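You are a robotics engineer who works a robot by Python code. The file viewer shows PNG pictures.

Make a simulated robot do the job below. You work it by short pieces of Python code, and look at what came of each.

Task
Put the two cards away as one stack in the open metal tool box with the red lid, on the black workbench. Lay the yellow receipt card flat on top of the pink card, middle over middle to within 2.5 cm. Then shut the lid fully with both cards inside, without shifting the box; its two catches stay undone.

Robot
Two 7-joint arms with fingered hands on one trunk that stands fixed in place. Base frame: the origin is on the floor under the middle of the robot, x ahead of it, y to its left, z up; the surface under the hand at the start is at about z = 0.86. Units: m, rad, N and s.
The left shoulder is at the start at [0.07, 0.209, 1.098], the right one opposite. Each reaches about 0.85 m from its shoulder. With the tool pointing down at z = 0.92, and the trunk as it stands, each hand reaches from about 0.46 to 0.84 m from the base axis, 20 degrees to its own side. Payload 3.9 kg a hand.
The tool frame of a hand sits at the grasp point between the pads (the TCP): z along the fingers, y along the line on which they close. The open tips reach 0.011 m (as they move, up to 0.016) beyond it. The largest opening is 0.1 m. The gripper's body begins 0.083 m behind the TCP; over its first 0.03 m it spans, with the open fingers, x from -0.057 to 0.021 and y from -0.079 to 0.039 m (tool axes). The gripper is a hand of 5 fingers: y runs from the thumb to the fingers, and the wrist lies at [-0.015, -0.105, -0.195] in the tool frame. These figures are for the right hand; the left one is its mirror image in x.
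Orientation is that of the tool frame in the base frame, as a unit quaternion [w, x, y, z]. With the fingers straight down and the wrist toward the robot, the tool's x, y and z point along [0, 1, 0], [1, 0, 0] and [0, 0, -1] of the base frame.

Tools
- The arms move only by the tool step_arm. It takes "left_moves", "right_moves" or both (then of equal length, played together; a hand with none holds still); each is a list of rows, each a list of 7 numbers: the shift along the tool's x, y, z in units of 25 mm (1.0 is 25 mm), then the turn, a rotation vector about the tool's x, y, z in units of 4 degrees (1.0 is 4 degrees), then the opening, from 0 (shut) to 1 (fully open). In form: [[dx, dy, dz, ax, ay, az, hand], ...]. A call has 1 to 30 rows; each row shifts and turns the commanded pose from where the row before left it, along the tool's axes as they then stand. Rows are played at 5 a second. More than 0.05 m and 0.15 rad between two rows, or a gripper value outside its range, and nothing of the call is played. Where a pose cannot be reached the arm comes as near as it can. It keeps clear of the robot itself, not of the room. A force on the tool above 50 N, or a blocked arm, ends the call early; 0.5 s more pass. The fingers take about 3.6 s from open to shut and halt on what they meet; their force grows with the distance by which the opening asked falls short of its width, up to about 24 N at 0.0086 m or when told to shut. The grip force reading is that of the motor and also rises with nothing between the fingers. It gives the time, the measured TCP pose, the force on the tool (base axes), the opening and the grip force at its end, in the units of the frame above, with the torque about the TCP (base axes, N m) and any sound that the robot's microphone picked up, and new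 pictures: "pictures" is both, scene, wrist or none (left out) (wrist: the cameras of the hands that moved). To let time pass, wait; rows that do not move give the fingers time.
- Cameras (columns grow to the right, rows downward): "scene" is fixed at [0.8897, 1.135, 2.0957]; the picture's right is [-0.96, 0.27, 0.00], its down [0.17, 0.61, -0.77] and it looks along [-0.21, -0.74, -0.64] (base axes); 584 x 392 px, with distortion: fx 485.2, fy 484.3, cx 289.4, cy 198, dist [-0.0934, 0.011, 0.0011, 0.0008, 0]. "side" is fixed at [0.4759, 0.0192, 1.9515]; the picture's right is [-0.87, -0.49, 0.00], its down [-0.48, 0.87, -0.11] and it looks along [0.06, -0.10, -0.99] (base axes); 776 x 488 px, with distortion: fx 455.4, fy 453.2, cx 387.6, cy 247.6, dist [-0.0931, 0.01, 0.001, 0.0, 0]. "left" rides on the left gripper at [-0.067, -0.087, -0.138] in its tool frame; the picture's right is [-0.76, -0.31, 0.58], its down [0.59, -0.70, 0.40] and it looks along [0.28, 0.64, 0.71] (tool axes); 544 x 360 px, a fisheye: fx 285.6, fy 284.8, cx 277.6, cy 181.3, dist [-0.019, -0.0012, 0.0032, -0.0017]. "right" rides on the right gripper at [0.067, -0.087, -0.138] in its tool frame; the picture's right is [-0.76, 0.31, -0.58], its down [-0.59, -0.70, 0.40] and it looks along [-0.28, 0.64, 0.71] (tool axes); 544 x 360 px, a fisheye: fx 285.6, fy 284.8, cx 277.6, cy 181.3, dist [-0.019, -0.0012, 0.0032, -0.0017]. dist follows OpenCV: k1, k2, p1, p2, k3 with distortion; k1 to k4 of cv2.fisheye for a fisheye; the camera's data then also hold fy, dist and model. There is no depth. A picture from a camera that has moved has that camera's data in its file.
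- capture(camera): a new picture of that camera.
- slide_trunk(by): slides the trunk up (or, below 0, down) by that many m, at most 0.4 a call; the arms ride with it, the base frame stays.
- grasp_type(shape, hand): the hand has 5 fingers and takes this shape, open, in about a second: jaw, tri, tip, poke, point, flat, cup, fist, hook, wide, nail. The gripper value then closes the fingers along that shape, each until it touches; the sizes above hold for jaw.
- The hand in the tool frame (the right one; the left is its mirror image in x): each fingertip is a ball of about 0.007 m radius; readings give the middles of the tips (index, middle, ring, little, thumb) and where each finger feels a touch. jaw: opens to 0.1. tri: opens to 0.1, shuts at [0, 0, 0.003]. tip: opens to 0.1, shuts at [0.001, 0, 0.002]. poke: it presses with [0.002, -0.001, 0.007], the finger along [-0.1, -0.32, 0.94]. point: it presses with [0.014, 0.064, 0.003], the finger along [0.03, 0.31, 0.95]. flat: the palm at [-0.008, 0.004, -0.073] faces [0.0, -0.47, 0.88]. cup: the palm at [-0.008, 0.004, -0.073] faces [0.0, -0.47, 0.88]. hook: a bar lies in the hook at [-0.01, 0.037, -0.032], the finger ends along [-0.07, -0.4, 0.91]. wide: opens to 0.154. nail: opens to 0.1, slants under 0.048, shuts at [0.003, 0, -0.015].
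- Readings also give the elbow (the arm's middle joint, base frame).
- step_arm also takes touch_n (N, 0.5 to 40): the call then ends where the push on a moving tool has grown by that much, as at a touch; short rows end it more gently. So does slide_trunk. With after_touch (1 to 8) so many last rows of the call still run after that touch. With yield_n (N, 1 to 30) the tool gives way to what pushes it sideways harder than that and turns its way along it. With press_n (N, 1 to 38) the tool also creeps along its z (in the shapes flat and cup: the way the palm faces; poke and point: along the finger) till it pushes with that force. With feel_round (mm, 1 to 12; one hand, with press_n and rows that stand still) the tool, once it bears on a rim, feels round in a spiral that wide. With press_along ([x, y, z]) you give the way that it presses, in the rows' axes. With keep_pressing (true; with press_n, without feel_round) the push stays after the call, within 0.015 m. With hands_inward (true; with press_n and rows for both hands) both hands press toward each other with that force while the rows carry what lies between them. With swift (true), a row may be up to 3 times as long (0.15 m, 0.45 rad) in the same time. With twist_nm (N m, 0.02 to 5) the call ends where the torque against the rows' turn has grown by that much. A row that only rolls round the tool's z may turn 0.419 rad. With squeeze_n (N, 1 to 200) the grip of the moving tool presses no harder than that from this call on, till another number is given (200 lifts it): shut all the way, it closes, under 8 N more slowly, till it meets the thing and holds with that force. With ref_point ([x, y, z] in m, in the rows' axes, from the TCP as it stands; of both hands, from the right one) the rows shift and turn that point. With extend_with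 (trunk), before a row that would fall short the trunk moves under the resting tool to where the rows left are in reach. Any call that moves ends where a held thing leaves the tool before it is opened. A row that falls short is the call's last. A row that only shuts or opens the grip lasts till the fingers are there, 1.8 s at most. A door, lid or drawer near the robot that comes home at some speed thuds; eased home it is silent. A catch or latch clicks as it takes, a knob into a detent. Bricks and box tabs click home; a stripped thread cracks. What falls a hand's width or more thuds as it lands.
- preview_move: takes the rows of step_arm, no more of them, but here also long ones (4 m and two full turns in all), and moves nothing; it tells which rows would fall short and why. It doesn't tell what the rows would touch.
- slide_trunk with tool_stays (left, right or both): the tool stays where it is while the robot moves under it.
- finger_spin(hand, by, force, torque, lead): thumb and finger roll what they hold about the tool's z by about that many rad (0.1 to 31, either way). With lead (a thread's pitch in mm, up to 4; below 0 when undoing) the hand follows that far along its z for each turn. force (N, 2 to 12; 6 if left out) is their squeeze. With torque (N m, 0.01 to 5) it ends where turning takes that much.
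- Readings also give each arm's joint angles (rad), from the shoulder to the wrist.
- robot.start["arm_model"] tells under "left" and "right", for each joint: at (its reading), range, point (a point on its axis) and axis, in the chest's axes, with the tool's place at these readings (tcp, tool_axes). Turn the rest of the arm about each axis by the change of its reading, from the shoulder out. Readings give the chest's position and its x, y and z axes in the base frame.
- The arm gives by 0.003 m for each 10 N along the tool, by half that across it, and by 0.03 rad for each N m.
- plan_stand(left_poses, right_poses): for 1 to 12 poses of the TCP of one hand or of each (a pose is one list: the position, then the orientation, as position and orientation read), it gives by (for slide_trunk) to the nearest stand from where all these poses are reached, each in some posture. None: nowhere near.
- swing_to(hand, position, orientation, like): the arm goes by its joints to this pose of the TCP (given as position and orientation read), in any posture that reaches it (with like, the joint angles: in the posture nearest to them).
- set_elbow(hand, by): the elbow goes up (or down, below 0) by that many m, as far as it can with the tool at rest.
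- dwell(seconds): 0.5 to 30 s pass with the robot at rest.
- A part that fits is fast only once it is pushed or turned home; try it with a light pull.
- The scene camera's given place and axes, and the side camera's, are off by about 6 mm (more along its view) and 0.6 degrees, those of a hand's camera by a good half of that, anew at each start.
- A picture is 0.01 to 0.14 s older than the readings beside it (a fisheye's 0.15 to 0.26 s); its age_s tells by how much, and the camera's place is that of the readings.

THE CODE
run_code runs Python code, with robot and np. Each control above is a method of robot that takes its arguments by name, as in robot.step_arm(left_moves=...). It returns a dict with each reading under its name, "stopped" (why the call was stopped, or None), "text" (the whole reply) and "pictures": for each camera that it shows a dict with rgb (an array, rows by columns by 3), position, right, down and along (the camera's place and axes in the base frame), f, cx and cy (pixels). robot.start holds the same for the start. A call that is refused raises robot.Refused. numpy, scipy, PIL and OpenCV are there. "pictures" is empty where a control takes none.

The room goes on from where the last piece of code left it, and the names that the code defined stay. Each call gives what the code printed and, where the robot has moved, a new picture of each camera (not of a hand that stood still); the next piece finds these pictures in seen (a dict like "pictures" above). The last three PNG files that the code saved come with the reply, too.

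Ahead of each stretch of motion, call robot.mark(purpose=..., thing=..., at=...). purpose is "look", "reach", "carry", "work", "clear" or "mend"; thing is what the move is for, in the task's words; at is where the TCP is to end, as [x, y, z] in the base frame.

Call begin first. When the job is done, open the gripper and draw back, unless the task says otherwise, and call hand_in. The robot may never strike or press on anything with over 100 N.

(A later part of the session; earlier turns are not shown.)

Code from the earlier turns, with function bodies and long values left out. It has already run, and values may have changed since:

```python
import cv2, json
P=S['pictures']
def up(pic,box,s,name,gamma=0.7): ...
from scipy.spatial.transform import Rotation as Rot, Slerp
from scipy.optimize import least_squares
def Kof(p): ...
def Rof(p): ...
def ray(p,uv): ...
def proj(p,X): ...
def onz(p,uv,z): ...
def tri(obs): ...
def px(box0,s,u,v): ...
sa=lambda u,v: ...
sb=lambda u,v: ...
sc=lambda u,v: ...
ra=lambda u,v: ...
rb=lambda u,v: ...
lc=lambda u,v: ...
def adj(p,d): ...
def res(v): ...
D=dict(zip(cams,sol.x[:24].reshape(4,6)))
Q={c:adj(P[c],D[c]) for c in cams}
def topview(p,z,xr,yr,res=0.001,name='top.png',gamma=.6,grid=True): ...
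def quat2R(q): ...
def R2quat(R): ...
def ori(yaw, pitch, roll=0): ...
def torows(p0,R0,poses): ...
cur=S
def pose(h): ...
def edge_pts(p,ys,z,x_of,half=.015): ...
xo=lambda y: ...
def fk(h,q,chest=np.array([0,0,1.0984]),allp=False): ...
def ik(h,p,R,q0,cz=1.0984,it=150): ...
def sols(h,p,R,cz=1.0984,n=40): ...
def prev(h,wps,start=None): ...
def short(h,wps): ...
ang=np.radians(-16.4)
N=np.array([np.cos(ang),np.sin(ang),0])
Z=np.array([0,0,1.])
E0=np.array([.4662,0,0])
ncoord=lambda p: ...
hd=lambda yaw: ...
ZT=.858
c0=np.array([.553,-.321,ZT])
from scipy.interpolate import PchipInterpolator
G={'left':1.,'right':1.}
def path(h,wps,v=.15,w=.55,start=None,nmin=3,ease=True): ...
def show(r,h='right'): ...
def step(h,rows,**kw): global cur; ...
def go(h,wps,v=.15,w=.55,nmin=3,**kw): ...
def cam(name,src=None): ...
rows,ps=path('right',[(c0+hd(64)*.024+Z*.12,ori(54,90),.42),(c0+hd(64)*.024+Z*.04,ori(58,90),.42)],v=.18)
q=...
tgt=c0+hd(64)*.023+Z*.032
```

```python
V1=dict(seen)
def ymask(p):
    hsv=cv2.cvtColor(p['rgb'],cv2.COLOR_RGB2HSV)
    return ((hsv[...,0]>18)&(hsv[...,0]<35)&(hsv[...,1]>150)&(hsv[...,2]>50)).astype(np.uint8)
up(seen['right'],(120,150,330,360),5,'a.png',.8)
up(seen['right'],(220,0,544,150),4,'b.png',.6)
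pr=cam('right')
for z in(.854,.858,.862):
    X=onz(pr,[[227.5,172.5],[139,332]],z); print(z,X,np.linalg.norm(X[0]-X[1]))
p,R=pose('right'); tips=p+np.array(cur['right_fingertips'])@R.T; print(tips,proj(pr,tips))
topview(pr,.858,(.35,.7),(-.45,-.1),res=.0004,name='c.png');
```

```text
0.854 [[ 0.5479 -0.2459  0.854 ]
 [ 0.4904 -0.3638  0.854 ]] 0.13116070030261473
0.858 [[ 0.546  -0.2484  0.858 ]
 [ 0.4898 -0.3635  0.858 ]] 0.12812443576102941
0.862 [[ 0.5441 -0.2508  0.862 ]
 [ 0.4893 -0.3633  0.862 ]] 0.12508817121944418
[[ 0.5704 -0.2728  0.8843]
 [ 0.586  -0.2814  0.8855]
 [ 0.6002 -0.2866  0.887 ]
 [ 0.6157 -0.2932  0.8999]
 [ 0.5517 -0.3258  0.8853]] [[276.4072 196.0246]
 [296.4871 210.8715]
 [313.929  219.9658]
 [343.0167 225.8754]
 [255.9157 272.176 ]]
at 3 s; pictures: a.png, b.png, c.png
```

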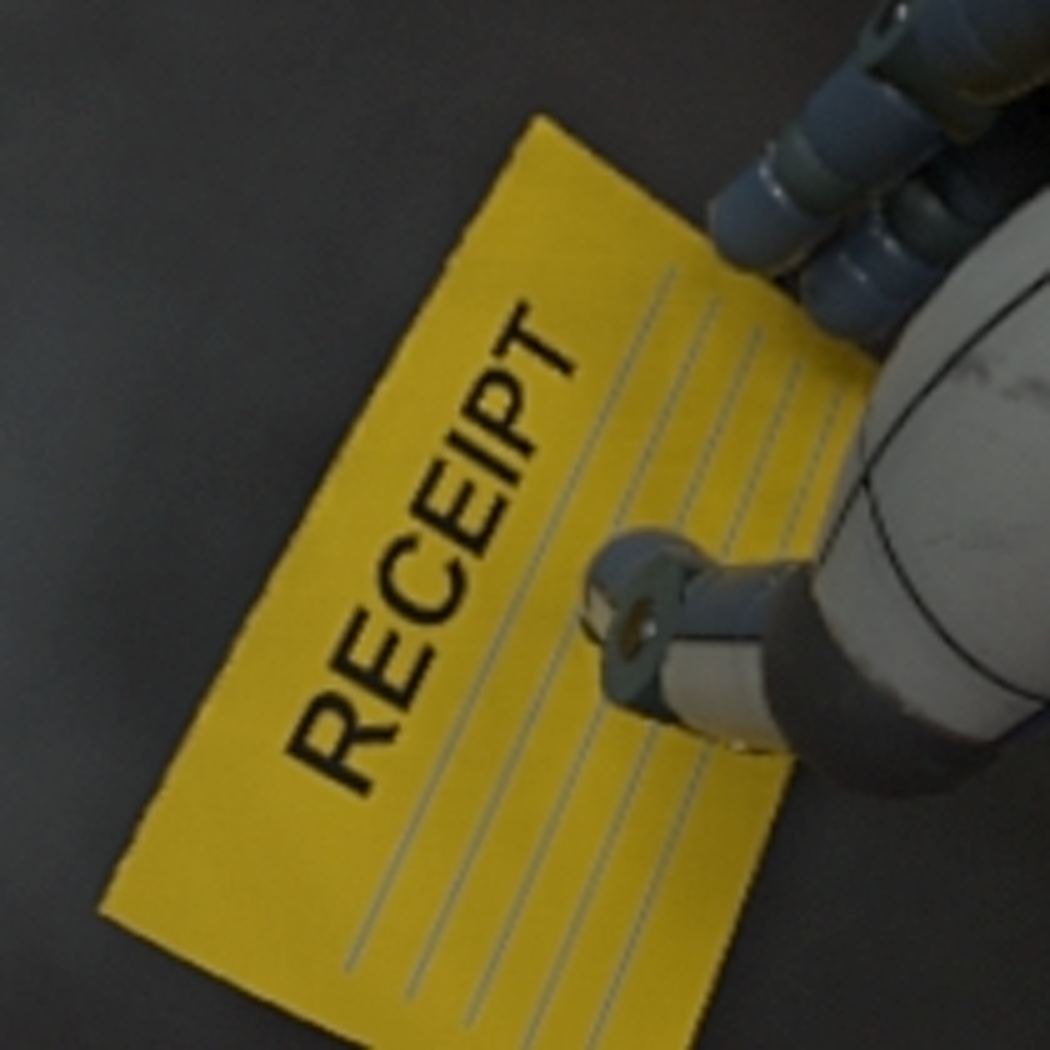

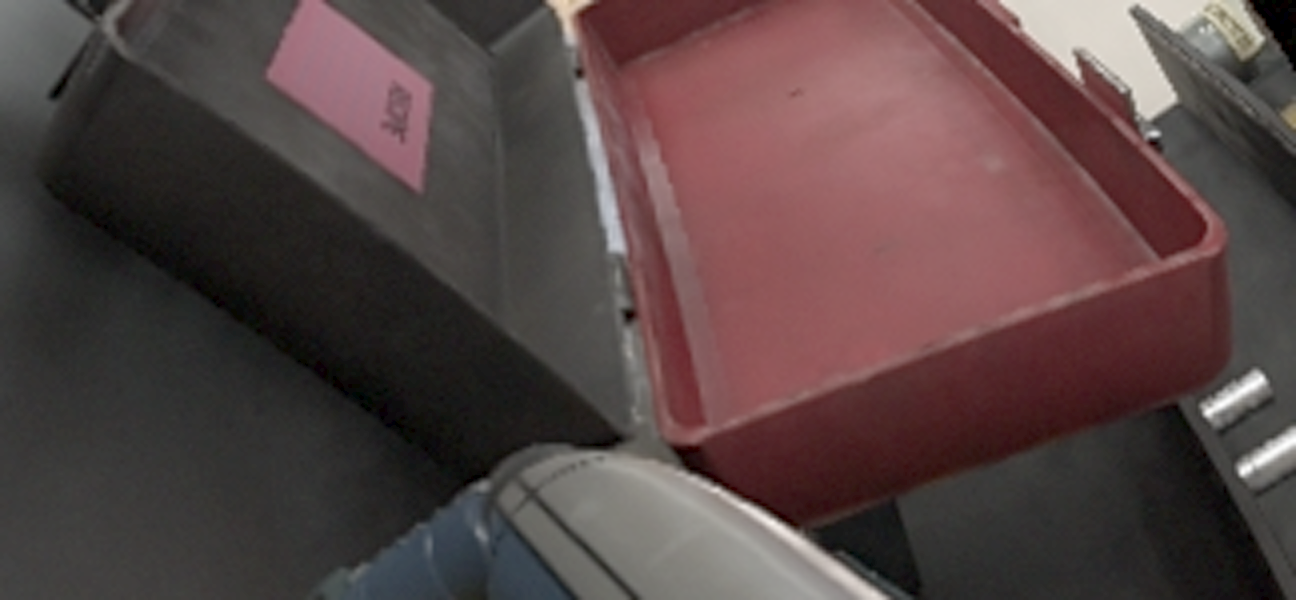

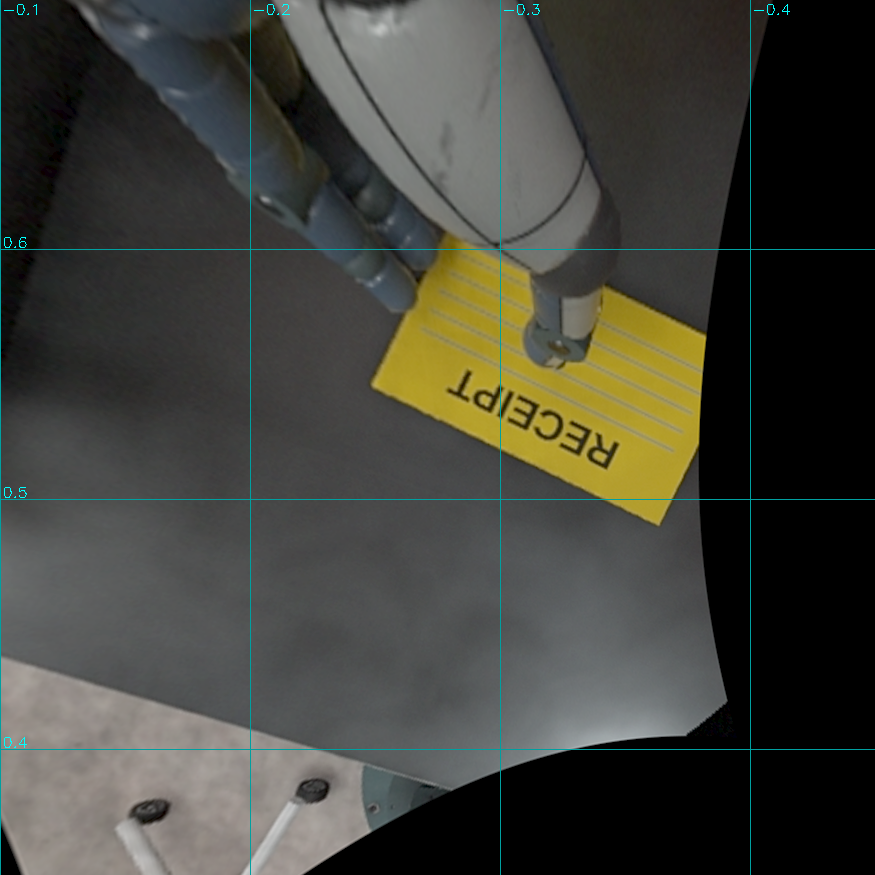

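```python
c0=np.array([.5518,-.323,.859])
p,R=pose('right')
rows,_=path('right',[([.5638,-.3035,.864],ori(64,89.7),.42)],v=.015,ease=False)
r=step('right',rows,touch_n=2.0)
p,R=pose('right'); print(p+np.array(cur['right_fingertips'])@R.T)
```

```text
time_s: 5.4
right_position: [0.5648, -0.3053, 0.8747]
right_orientation: [0.002, 0.225, 0.974, 0.001]
right_force: [0.2, 0.5, 0.3]
right_moment: [-0.01, 0.01, 0.03]
right_gripper_width: 0.041
right_finger_force: 0.1
right_shape: jaw
right_fingertips: [[0.0059, 0.0291, 0.0042], [-0.0118, 0.0282, 0.0029], [-0.0268, 0.0298, 0.0013], [-0.0436, 0.0307, -0.0117], [0.0007, -0.0298, 0.0023]]
right_joint angles: [1.991, 1.15, 0.939, 1.492, -0.492, -1.133, -0.787]
right_elbow: [0.2029, -0.4608, 1.139]
right joints allow a turn about the tool's z of: [3.491, -3.665]
trunk travel left (down, up): [-0.74, 0.1]
chest position: [0.0002, -0.0003, 1.0985]
stopped in row 7 (right hand): the force on the tool changed by as much as was asked; the commanded pose now lies on the row's line, as far along as the tool got
stopped stopped in row 7 (right hand): the force on the tool changed by as much as was asked; the commanded pose now lies on the row's line, as far along as the tool got
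[[ 0.5723 -0.2766  0.8706]
 [ 0.5878 -0.2851  0.8719]
 [ 0.602  -0.2903  0.8736]
 [ 0.6174 -0.2968  0.8866]
 [ 0.5511 -0.3318  0.8723]]
at 5 s; pictures: scene, right, side
```

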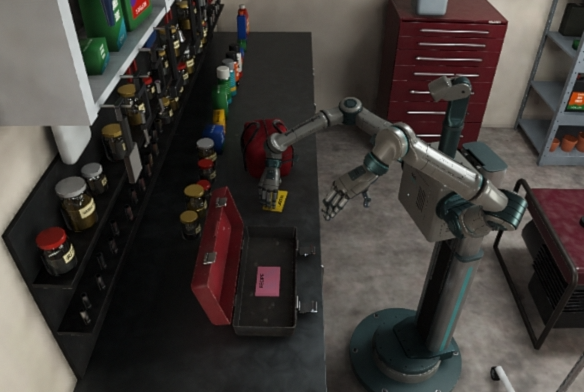

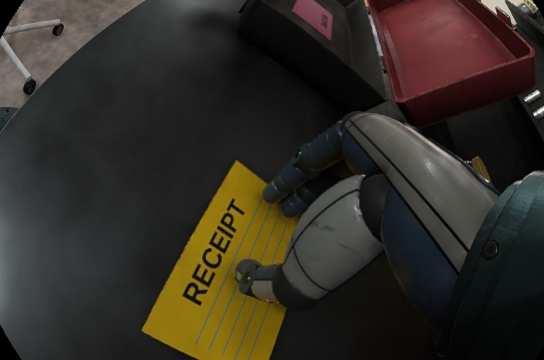

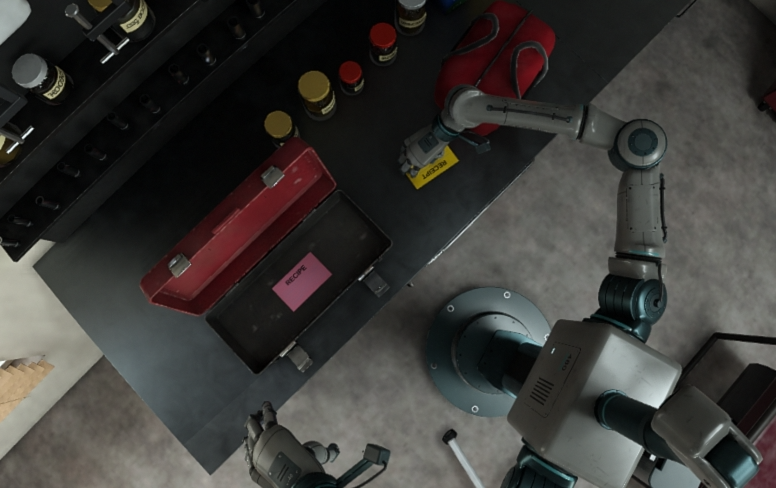

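```python
V2=dict(seen)
up(seen['right'],(200,140,330,320),6,'a.png',.7)
up(seen['scene'],(250,165,300,220),18,'b.png',.7)
def yellow_edges(p):
    # subpixel boundary points of the yellow region
    f=p['rgb'].astype(np.float32); s=(f[...,0]+f[...,1])/2-f[...,2]
    s4=cv2.resize(s,None,fx=4,fy=4,interpolation=cv2.INTER_CUBIC)
    m=ymask(p); n,lab,st,ce=cv2.connectedComponentsWithStats(m)
    return s4,lab,st,ce
def card_pts(p,near,z):
    s4,lab,st,ce=yellow_edges(p); uv=proj(p,near)
    k=[i for i in range(1,len(st)) if st[i,4]>40]; i=min(k,key=lambda i:np.linalg.norm(ce[i]-uv)/np.sqrt(st[i,4]))
    f=p['rgb'].astype(np.float32); s=(f[...,0]+f[...,1])/2-f[...,2]
    lvl=np.median(s[lab==i])
    m=cv2.resize(cv2.dilate((lab==i).astype(np.uint8),np.ones((5,5))),None,fx=4,fy=4,interpolation=cv2.INTER_NEAREST)
    cs,_=cv2.findContours(((s4>lvl*.5)&(m>0)).astype(np.uint8),cv2.RETR_EXTERNAL,cv2.CHAIN_APPROX_NONE)
    c=max(cs,key=len)[:,0,:]; return (c+.5)/4-.5
def fit_card(p,c,yaw,z,freez=False):
    uv=card_pts(p,c,z)
    def f(v):
        X=onz(p,uv,v[3] if freez else z)[:,:2]-v[:2]; a=X@hd(v[2])[:2]; b=X@hd(v[2]+90)[:2]
        return np.maximum(np.abs(a)-.0635,np.abs(b)-.0381)
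    v=np.array([c[0],c[1],yaw,z])
    for fs in(.005,.002,.0007): v=least_squares(f,v,loss='cauchy',f_scale=fs,x_scale=[.01,.01,10,.01]).x
    return v,(np.abs(f(v))<.0012).mean()
for V in(V1,V2): print(fit_card(cam('right',V),c0,64,.859,True))
print(fit_card(Q['side'],c0,64,.859),fit_card(Q['right'],c0,64,.859))
```

```text
(array([ 0.5519, -0.3227, 64.1312,  0.8582]), np.float64(0.5947037701974865))
(array([ 0.5552, -0.3242, 64.1498,  0.8403]), np.float64(0.30615997548268464))
(array([ 0.5534, -0.319 , 64.4966,  0.859 ]), np.float64(0.8212927756653993)) (array([ 0.5526, -0.3197, 64.6255,  0.859 ]), np.float64(0.8649468892261002))
at 5 s; pictures: a.png, b.png
```

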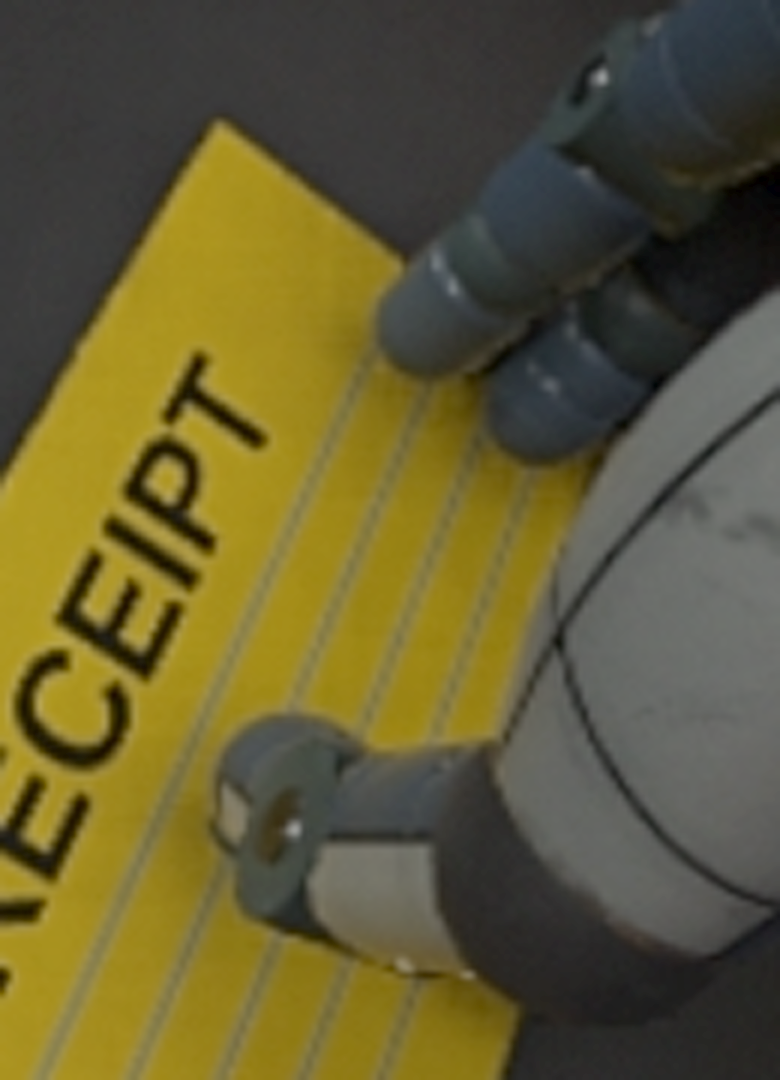

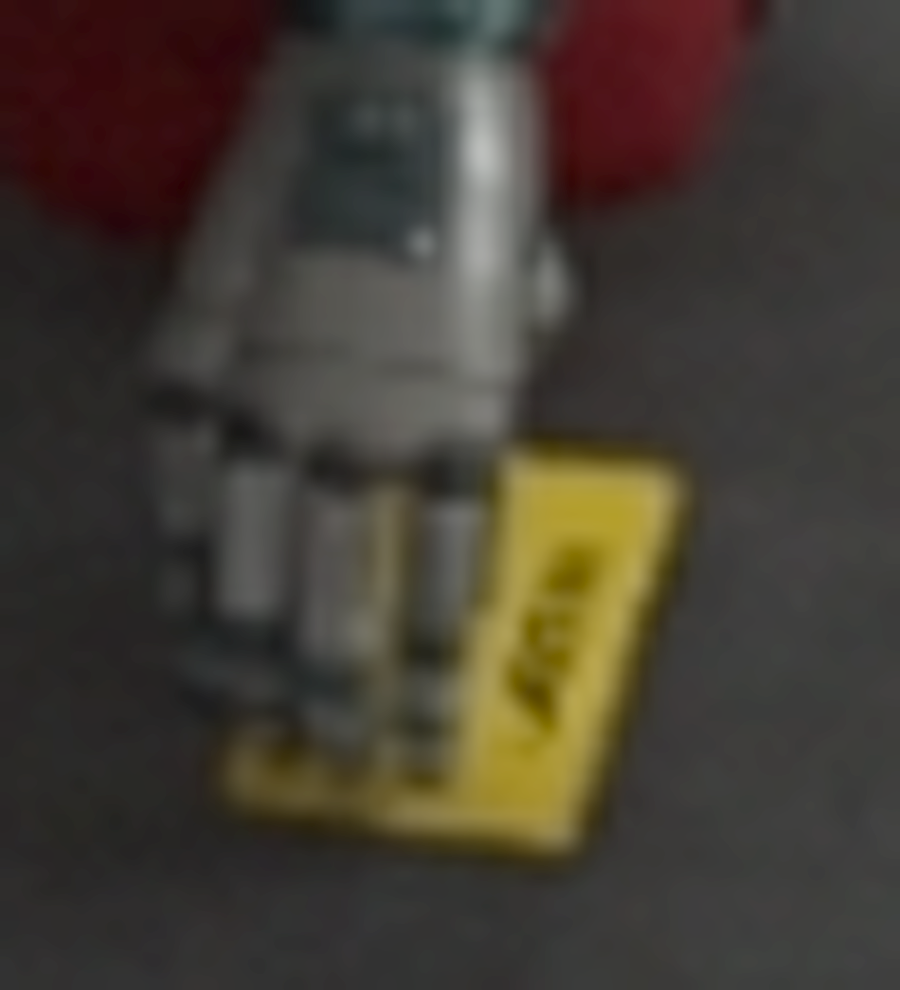

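```python
p,R=pose('right')
rows,_=path('right',[(p-Z*.001,ori(64,92),.42)],v=.015,w=.1,ease=False,nmin=2)
rows+= [[0,0,0,0,0,0,.42]]*3
r=step('right',rows,press_n=3.0)
p,R=pose('right'); print(p+np.array(cur['right_fingertips'])@R.T, R)
```

```text
time_s: 6.7
right_position: [0.5649, -0.305, 0.8746]
right_orientation: [-0.004, 0.226, 0.974, -0.013]
right_force: [-1.3, 1.4, 3.3]
right_mean force: [0.09, 0.33, 4.12]
right_moment: [0.1, -0.08, 0.05]
right_gripper_width: 0.0415
right_finger_force: 0.0
right_shape: jaw
right_fingertips: [[0.0059, 0.0291, 0.0042], [-0.0118, 0.0282, 0.0029], [-0.0268, 0.0298, 0.0013], [-0.0436, 0.0307, -0.0117], [0.0007, -0.0298, 0.0023]]
right_touch: [-, [-0.0084, 0.0296, 0.0127], -, -, -]
right_joint angles: [2.0, 1.131, 0.929, 1.484, -0.503, -1.147, -0.759]
right_elbow: [0.2104, -0.4622, 1.1425]
right joints allow a turn about the tool's z of: [3.491, -3.665]
trunk travel left (down, up): [-0.74, 0.1]
chest position: [-0.0002, 0.0, 1.0985]
stopped None
[[ 0.5724 -0.2764  0.8696]
 [ 0.5879 -0.285   0.8709]
 [ 0.6021 -0.2901  0.8724]
 [ 0.6177 -0.2964  0.8854]
 [ 0.5511 -0.3315  0.8731]] [[-0.8978  0.4402 -0.0137]
 [ 0.4404  0.8975 -0.0235]
 [ 0.0019 -0.0271 -0.9996]]
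at 7 s; pictures: scene, side
```

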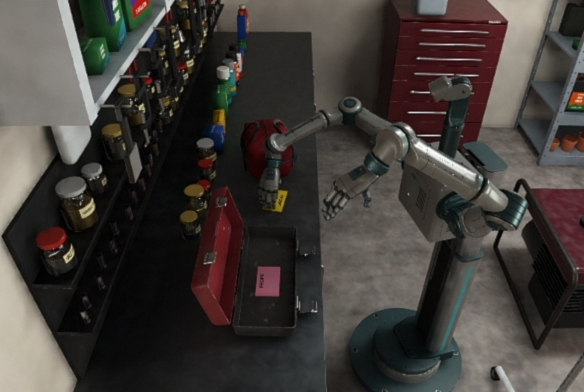

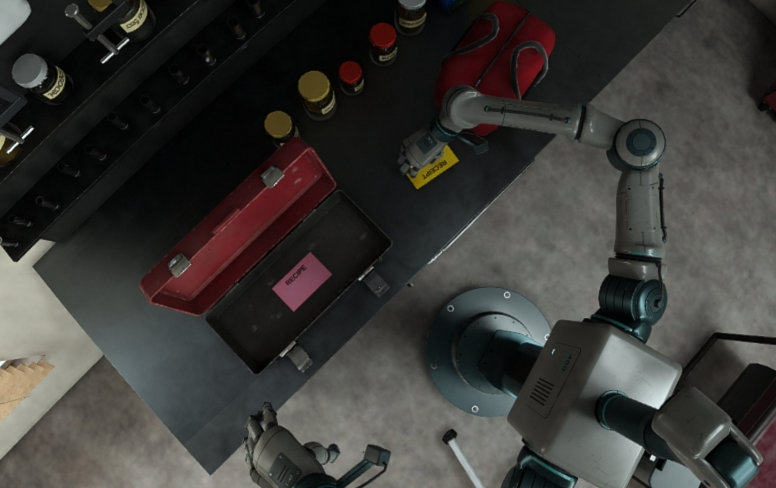

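```python
rows=[[0,0,0,-1.9/4,0,0,.42]]+[[0,0,0,0,0,0,.42]]*2
print(Rot.from_matrix(ori(64,92).T@ori(64,90.1)).as_rotvec(degrees=True))
r=step('right',rows,press_n=4.0)
p,R=pose('right'); print(R)
```

```text
[-1.9  0.  -0. ]
time_s: 8.0
right_position: [0.5651, -0.3052, 0.8745]
right_orientation: [0.002, 0.226, 0.974, 0.0]
right_force: [0.4, 0.1, 3.9]
right_mean force: [-0.12, -0.5, 3.3]
right_moment: [-0.07, 0.04, 0.03]
right_gripper_width: 0.0416
right_finger_force: 0.0
right_shape: jaw
right_fingertips: [[0.0059, 0.0291, 0.0042], [-0.0118, 0.0282, 0.0029], [-0.0268, 0.0298, 0.0013], [-0.0436, 0.0307, -0.0117], [0.0007, -0.0298, 0.0023]]
right_touch: [-, [-0.0071, 0.0297, 0.0117], -, -, [0.0034, -0.0327, 0.0119]]
right_joint angles: [1.991, 1.147, 0.937, 1.489, -0.49, -1.131, -0.785]
right_elbow: [0.2031, -0.4635, 1.1395]
right joints allow a turn about the tool's z of: [3.491, -3.665]
trunk travel left (down, up): [-0.74, 0.1]
chest position: [-0.0001, -0.0001, 1.0986]
stopped None
[[-0.8978  0.4404  0.0039]
 [ 0.4404  0.8978 -0.0009]
 [-0.0039  0.0009 -1.    ]]
at 8 s; pictures: scene, side
```

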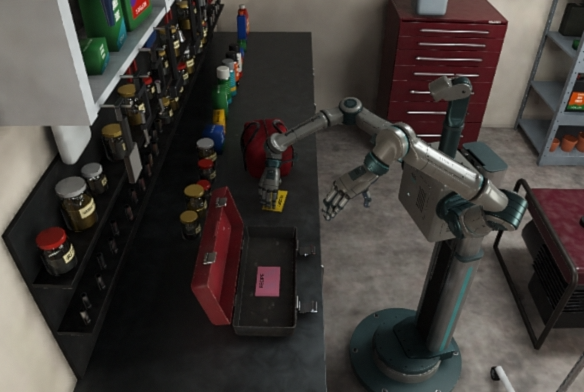

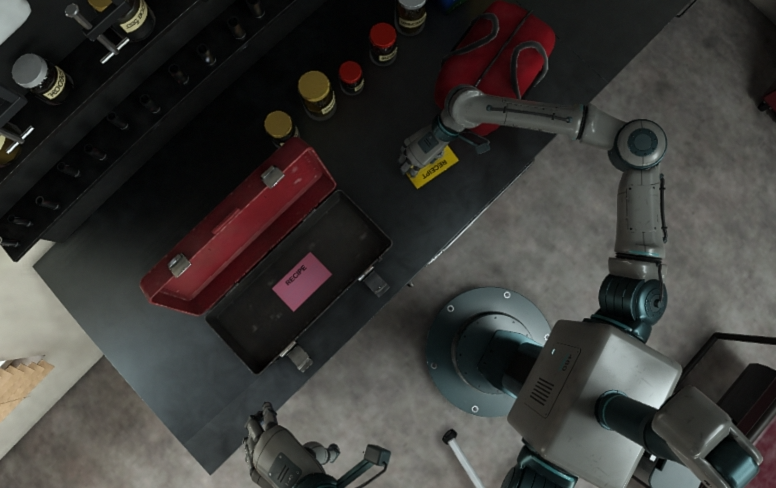

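```python
ZT=.860
p,R=pose('right'); c0[2]=ZT
off=p-c0; Rz=lambda d:Rot.from_euler('z',d,degrees=True).as_matrix()
yc=-.285; c1=np.array([.4662+.2945*yc,yc,ZT])+N*.013
cm=c1+N*.03
pm=cm+Rz(-31)@off; pe=c1+Rz(-31)@off
robot.mark(purpose='work',thing='yellow receipt card',at=[float(a) for a in pe])
rows,_=path('right',[(pm,ori(33,90.3),.42)],v=.05,w=.3,start=(p,ori(63.9,90.1)))
print(len(rows),robot.preview_move(right_moves=rows)['text'].split('\n')[0])
r=step('right',rows,press_n=4.0)
```

```text
15 every row is in reach
time_s: 11.5
right_position: [0.4431, -0.287, 0.8734]
right_orientation: [-0.001, 0.476, 0.88, -0.001]
right_force: [0.6, 0.3, 5.1]
right_moment: [-0.1, 0.1, 0.02]
right_gripper_width: 0.0439
right_finger_force: 0.1
right_shape: jaw
right_fingertips: [[0.0059, 0.0291, 0.0042], [-0.0117, 0.0279, 0.0028], [-0.0268, 0.0298, 0.0013], [-0.0436, 0.0307, -0.0117], [0.0014, -0.0289, 0.0029]]
right_touch: [-, -, -, -, [0.0051, -0.0318, 0.0118]]
right_joint angles: [2.248, 1.768, 0.85, 2.234, -1.34, -1.131, 0.223]
right_elbow: [0.0545, -0.497, 1.0614]
right joints allow a turn about the tool's z of: [1.745, -4.363]
trunk travel left (down, up): [-0.74, 0.1]
chest position: [0.0, 0.0, 1.0986]
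stopped None
at 12 s; pictures: scene, right, side
```

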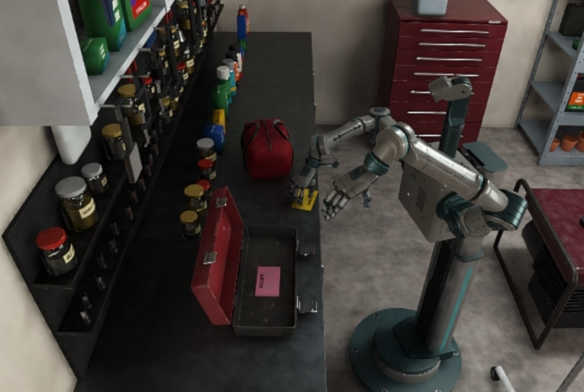

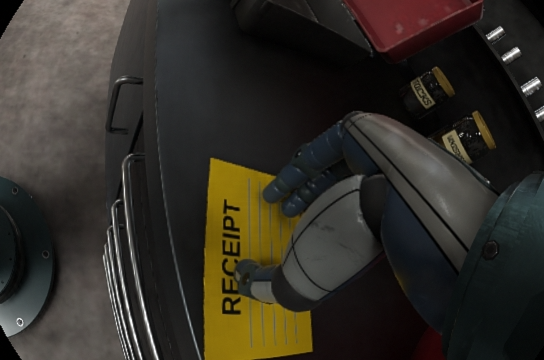

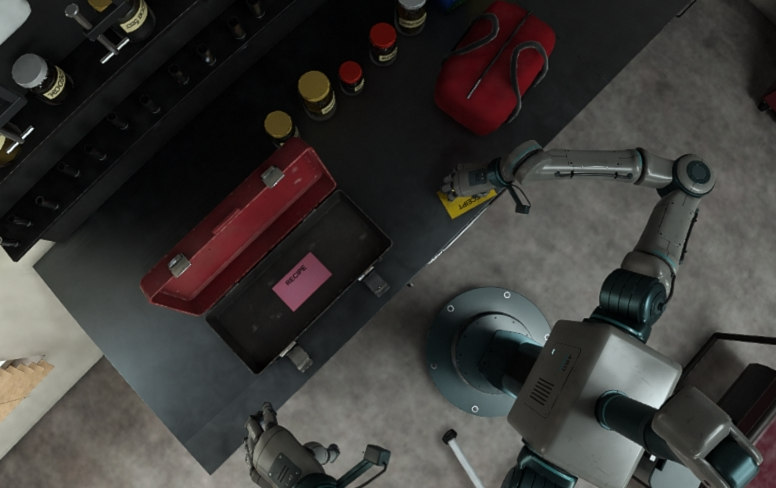

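```python
V3=dict(seen)
pr=cam('right')
print(fit_card(pr,cm,55,ZT),fit_card(cam('side'),cm,55,ZT))
topview(pr,ZT,(.3,.55),(-.42,-.15),res=.0003,name='a.png');
up(pr,(80,50,330,360),4,'b.png',.6)
topview(cam('side'),ZT,(.3,.55),(-.42,-.15),res=.0003,name='c.png');
# edge highlight in hand cam
g=pr['rgb'].astype(float).mean(2)
for v in range(200,350,20):
    uu=np.arange(150,204); base=np.interp(v,[200,280,340],[166,183,199]); uu=np.arange(int(base)-5,int(base)+4); u=uu[np.argmax(g[v,uu])]
    X=onz(pr,[u,v],ZT); print(u,v,X,ncoord(X))
```

```text
(array([ 0.4334, -0.2988, 58.4442,  0.86  ]), np.float64(0.43601895734597157)) (array([ 0.4346, -0.2959, 58.605 ,  0.86  ]), np.float64(0.5212355212355212))
165 200 [ 0.3924 -0.2426  0.86  ] -0.002307381131119346
168 220 [ 0.389  -0.2541  0.86  ] -0.002288453443225048
171 240 [ 0.3855 -0.2652  0.86  ] -0.0025050671127681344
175 260 [ 0.3825 -0.2761  0.86  ] -0.0023732170988718846
179 280 [ 0.3792 -0.2868  0.86  ] -0.002482111693540134
184 300 [ 0.3762 -0.2977  0.86  ] -0.002268251983852869
189 320 [ 0.373  -0.3085  0.86  ] -0.002304978154106125
194 340 [ 0.3695 -0.3195  0.86  ] -0.0025964357134117453
at 12 s; pictures: a.png, b.png, c.png
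```

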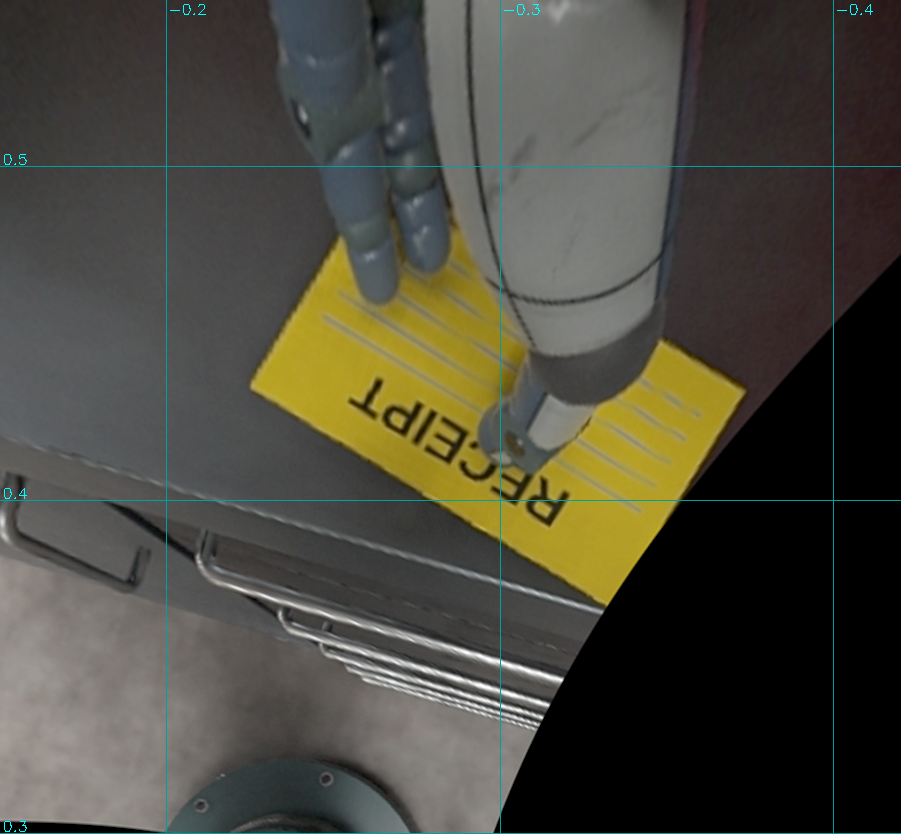

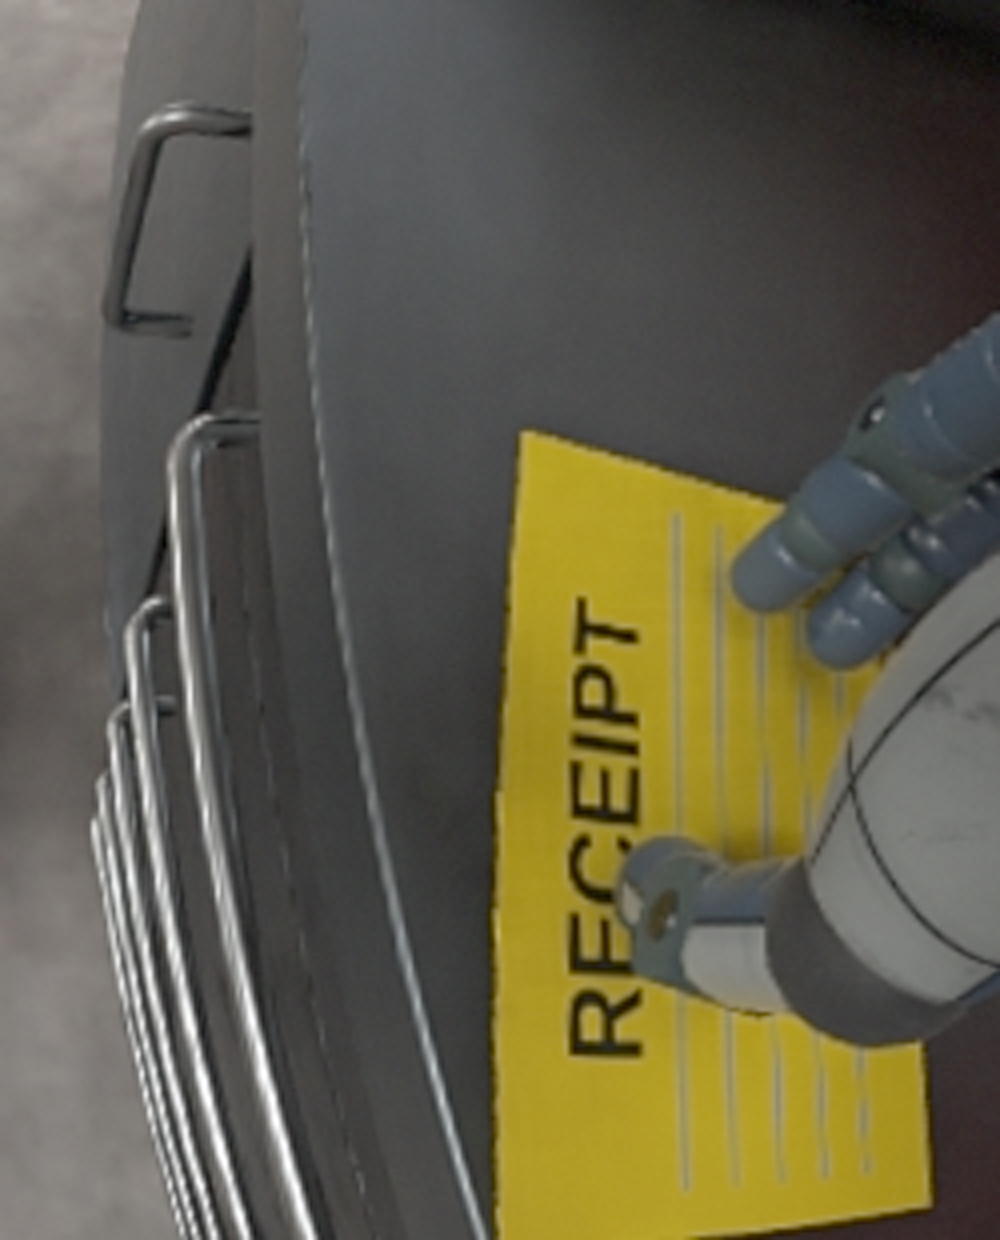

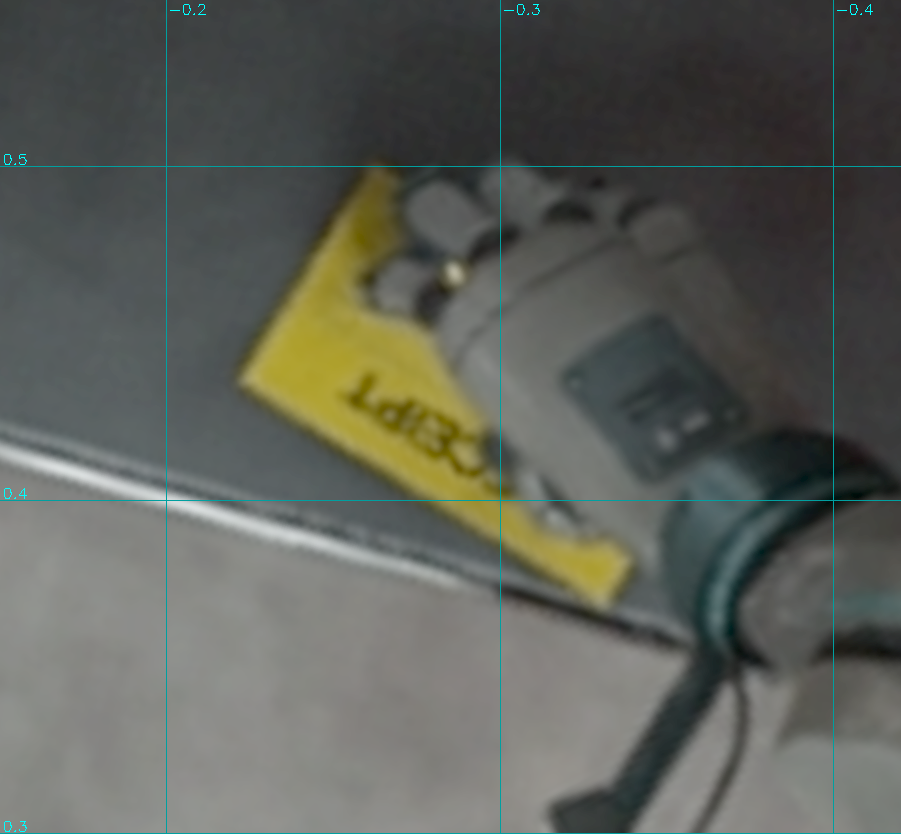

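```python
p,R=pose('right'); print(R)
pe=p-N*.042+Z*.0012
robot.mark(purpose='work',thing='yellow receipt card',at=[float(a) for a in pe])
rows,_=path('right',[(p-N*.006+Z*.0012,ori(33.2,92.8),.42),(pe,ori(33.2,92.8),.42)],v=.03,w=.15)
print(len(rows),robot.preview_move(right_moves=rows)['text'].split('\n')[0])
r=step('right',rows,press_n=3.5)
```

```text
[[-0.5473  0.8369 -0.0027]
 [ 0.8369  0.5473 -0.0008]
 [ 0.0008 -0.0027 -1.    ]]
10 every row is in reach
time_s: 13.9
right_position: [0.4026, -0.2732, 0.8746]
right_orientation: [-0.012, 0.476, 0.879, -0.02]
right_force: [0.9, 0.2, 4.1]
right_moment: [0.04, -0.13, 0.0]
right_gripper_width: 0.0425
right_finger_force: 0.0
right_shape: jaw
right_fingertips: [[0.0059, 0.0291, 0.0042], [-0.0103, 0.028, 0.0038], [-0.0268, 0.0298, 0.0013], [-0.0436, 0.0307, -0.0117], [-0.0003, -0.0286, 0.0037]]
right_touch: [-, [-0.0095, 0.0307, 0.011], -, -, -]
right_joint angles: [2.218, 1.876, 0.904, 2.374, -1.361, -1.264, 0.325]
right_elbow: [0.0303, -0.4917, 1.0488]
right joints allow a turn about the tool's z of: [0.349, -4.538]
trunk travel left (down, up): [-0.74, 0.1]
chest position: [0.0001, -0.0002, 1.0985]
stopped None
at 14 s; pictures: scene, right, side
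```

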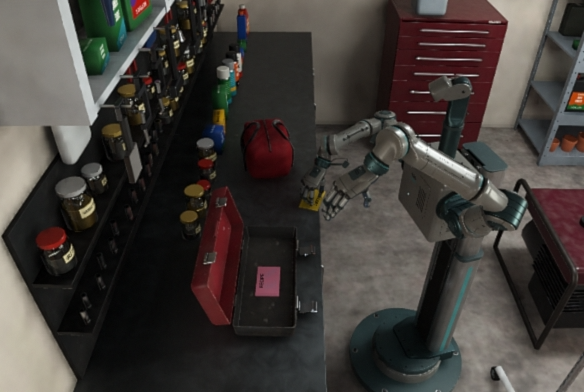

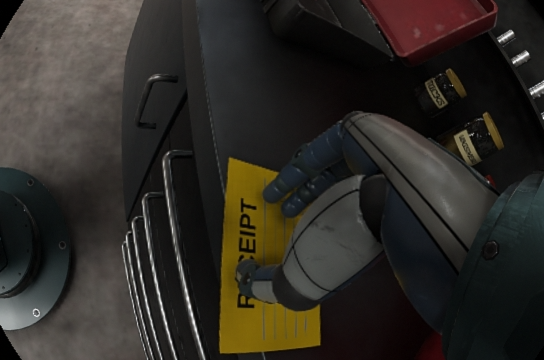

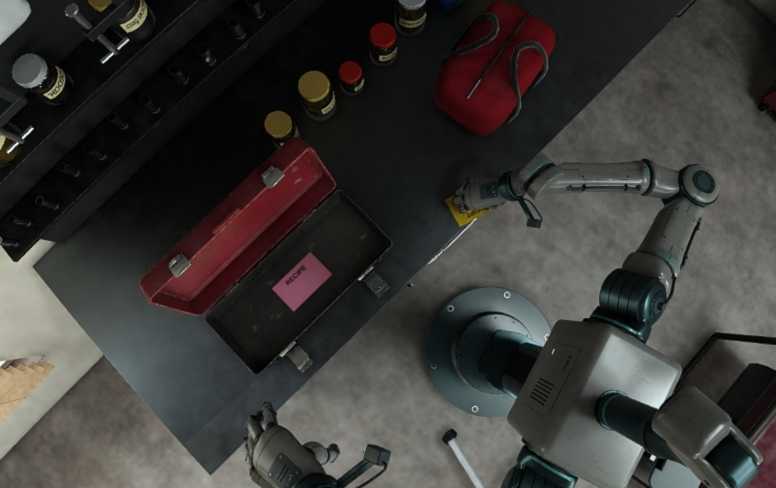

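```python
V4=dict(seen)
pr=cam('right')
a=fit_card(pr,cm-N*.02,58,ZT); b=fit_card(cam('side'),cm-N*.02,58,ZT); print(a,b,ncoord(np.r_[a[0][:2],0]),ncoord(np.r_[b[0][:2],0]))
print(fit_card(pr,np.r_[a[0][:2],ZT],a[0][2],ZT,True))
topview(pr,ZT,(.28,.5),(-.4,-.15),res=.00025,name='a.png');
up(pr,(110,50,340,360),4,'b.png',.6)
X=onz(pr,[[228.5,157],[219.5,352.5],[321,345]],ZT); print(X,[ncoord(x) for x in X],np.linalg.norm(np.diff(X,axis=0),axis=1))
X,r_=tri([(cam('right',V3),[125.5,158]),(pr,[166,154]),(Q['side'],px((380,140),6,290,745))]); print('top handle end',X,r_,ncoord(X))
```

```text
(array([ 0.4055, -0.2896, 57.2056,  0.86  ]), np.float64(0.5049212598425197)) (array([ 0.4072, -0.2876, 57.4448,  0.86  ]), np.float64(0.4511627906976744)) 0.023564651326248544 0.024630674750182987
(array([ 0.4053, -0.2895, 57.1751,  0.8606]), np.float64(0.5039370078740157))
[[ 0.4079 -0.2154  0.86  ]
 [ 0.3394 -0.3223  0.86  ]
 [ 0.4039 -0.3646  0.86  ]] [np.float64(0.004924807443565821), np.float64(-0.030621157897215548), np.float64(0.04316044410120666)] [0.1269 0.0771]
top handle end [ 0.435  -0.1241  0.6771] [array([-0.1, -1.8]), array([-7.5, -1.6]), array([-1.3, -3.8])] 0.00514908789800438
at 14 s; pictures: a.png, b.png
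```

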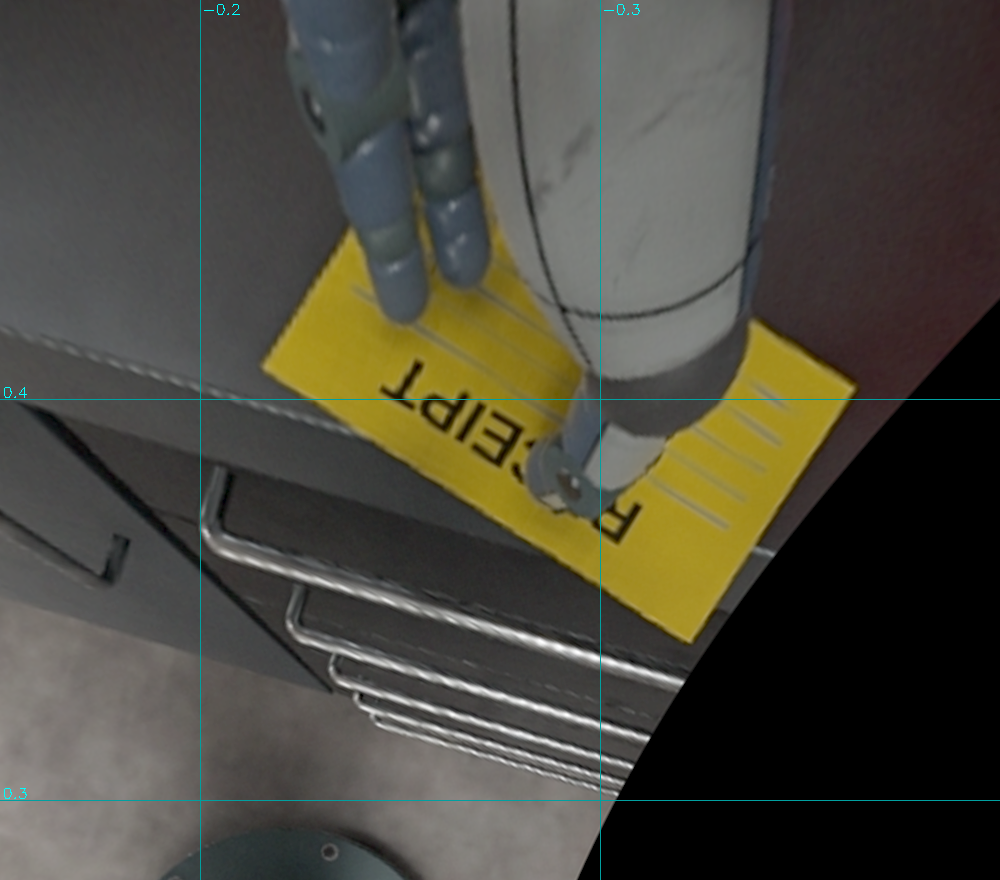

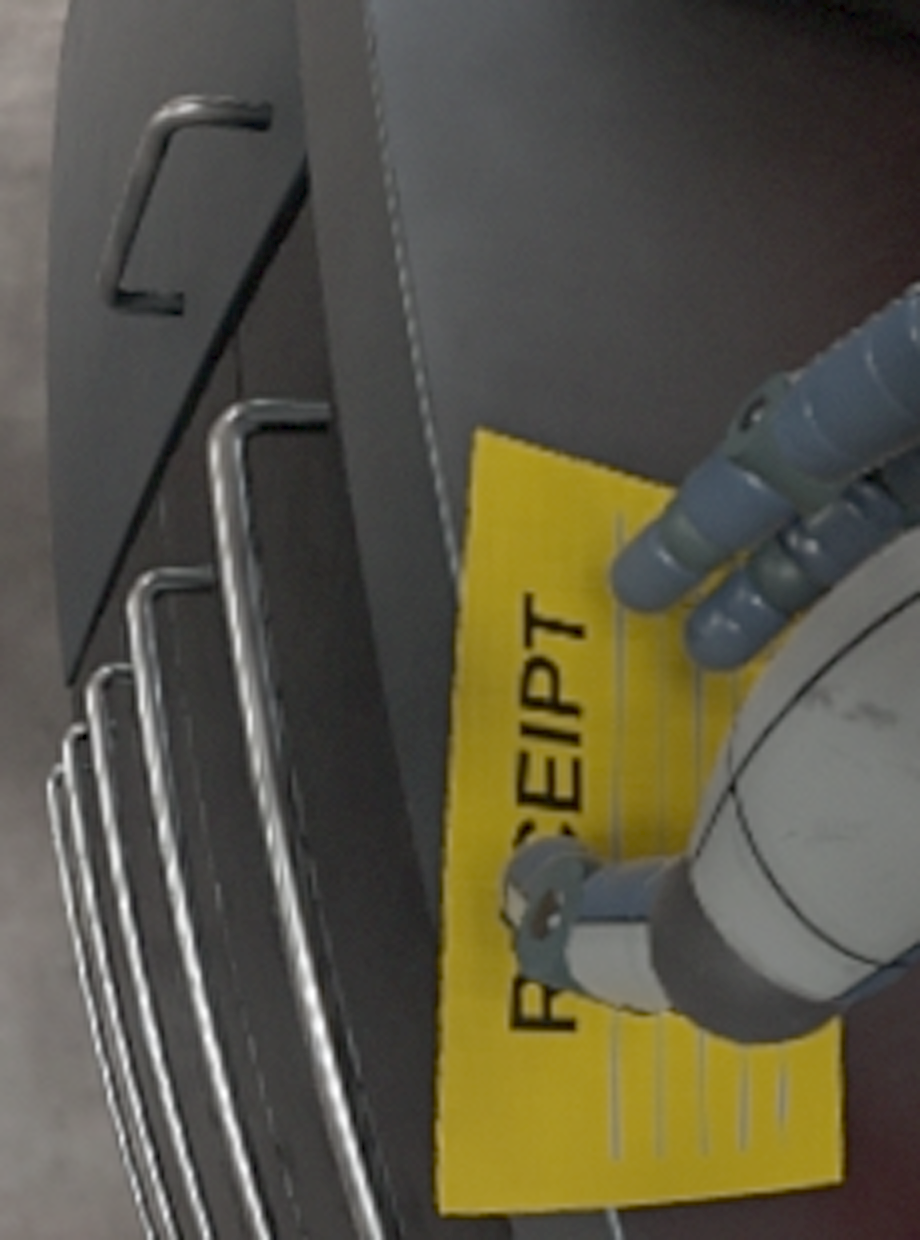

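```python
p,R=pose('right')
pe=p-N*.0155
robot.mark(purpose='work',thing='yellow receipt card',at=[float(a) for a in pe])
rows,_=path('right',[(pe,R,.42)],v=.02,w=.15)
print(len(rows),robot.preview_move(right_moves=rows)['text'].split('\n')[0])
r=step('right',rows,press_n=3.5,pictures='wrist')
pr=adj(r['pictures']['right'],D['right'])
a=fit_card(pr,np.array([.395,-.286,ZT]),57,.8606); print(a,ncoord(np.r_[a[0][:2],0]))
```

```text
6 every row is in reach
time_s: 15.6
right_position: [0.3879, -0.2678, 0.8751]
right_orientation: [-0.012, 0.476, 0.879, -0.021]
right_force: [-0.3, 0.8, 1.0]
right_moment: [0.0, -0.05, 0.01]
right_gripper_width: 0.0425
right_finger_force: 0.1
right_shape: jaw
right_fingertips: [[0.0059, 0.0291, 0.0042], [-0.0103, 0.028, 0.0038], [-0.0268, 0.0298, 0.0013], [-0.0436, 0.0307, -0.0117], [-0.0003, -0.0286, 0.0037]]
right_touch: [-, [-0.0072, 0.0297, 0.0126], -, -, -]
right_joint angles: [2.203, 1.932, 0.925, 2.428, -1.365, -1.299, 0.339]
right_elbow: [0.0155, -0.4862, 1.0364]
right joints allow a turn about the tool's z of: [0.175, -4.538]
trunk travel left (down, up): [-0.74, 0.1]
chest position: [0.0002, -0.0002, 1.0985]
stopped None
(array([ 0.3956, -0.2866, 55.4411,  0.8606]), np.float64(0.46168166304685077)) 0.013185515852858378
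at 16 s; pictures: scene, right, side
```

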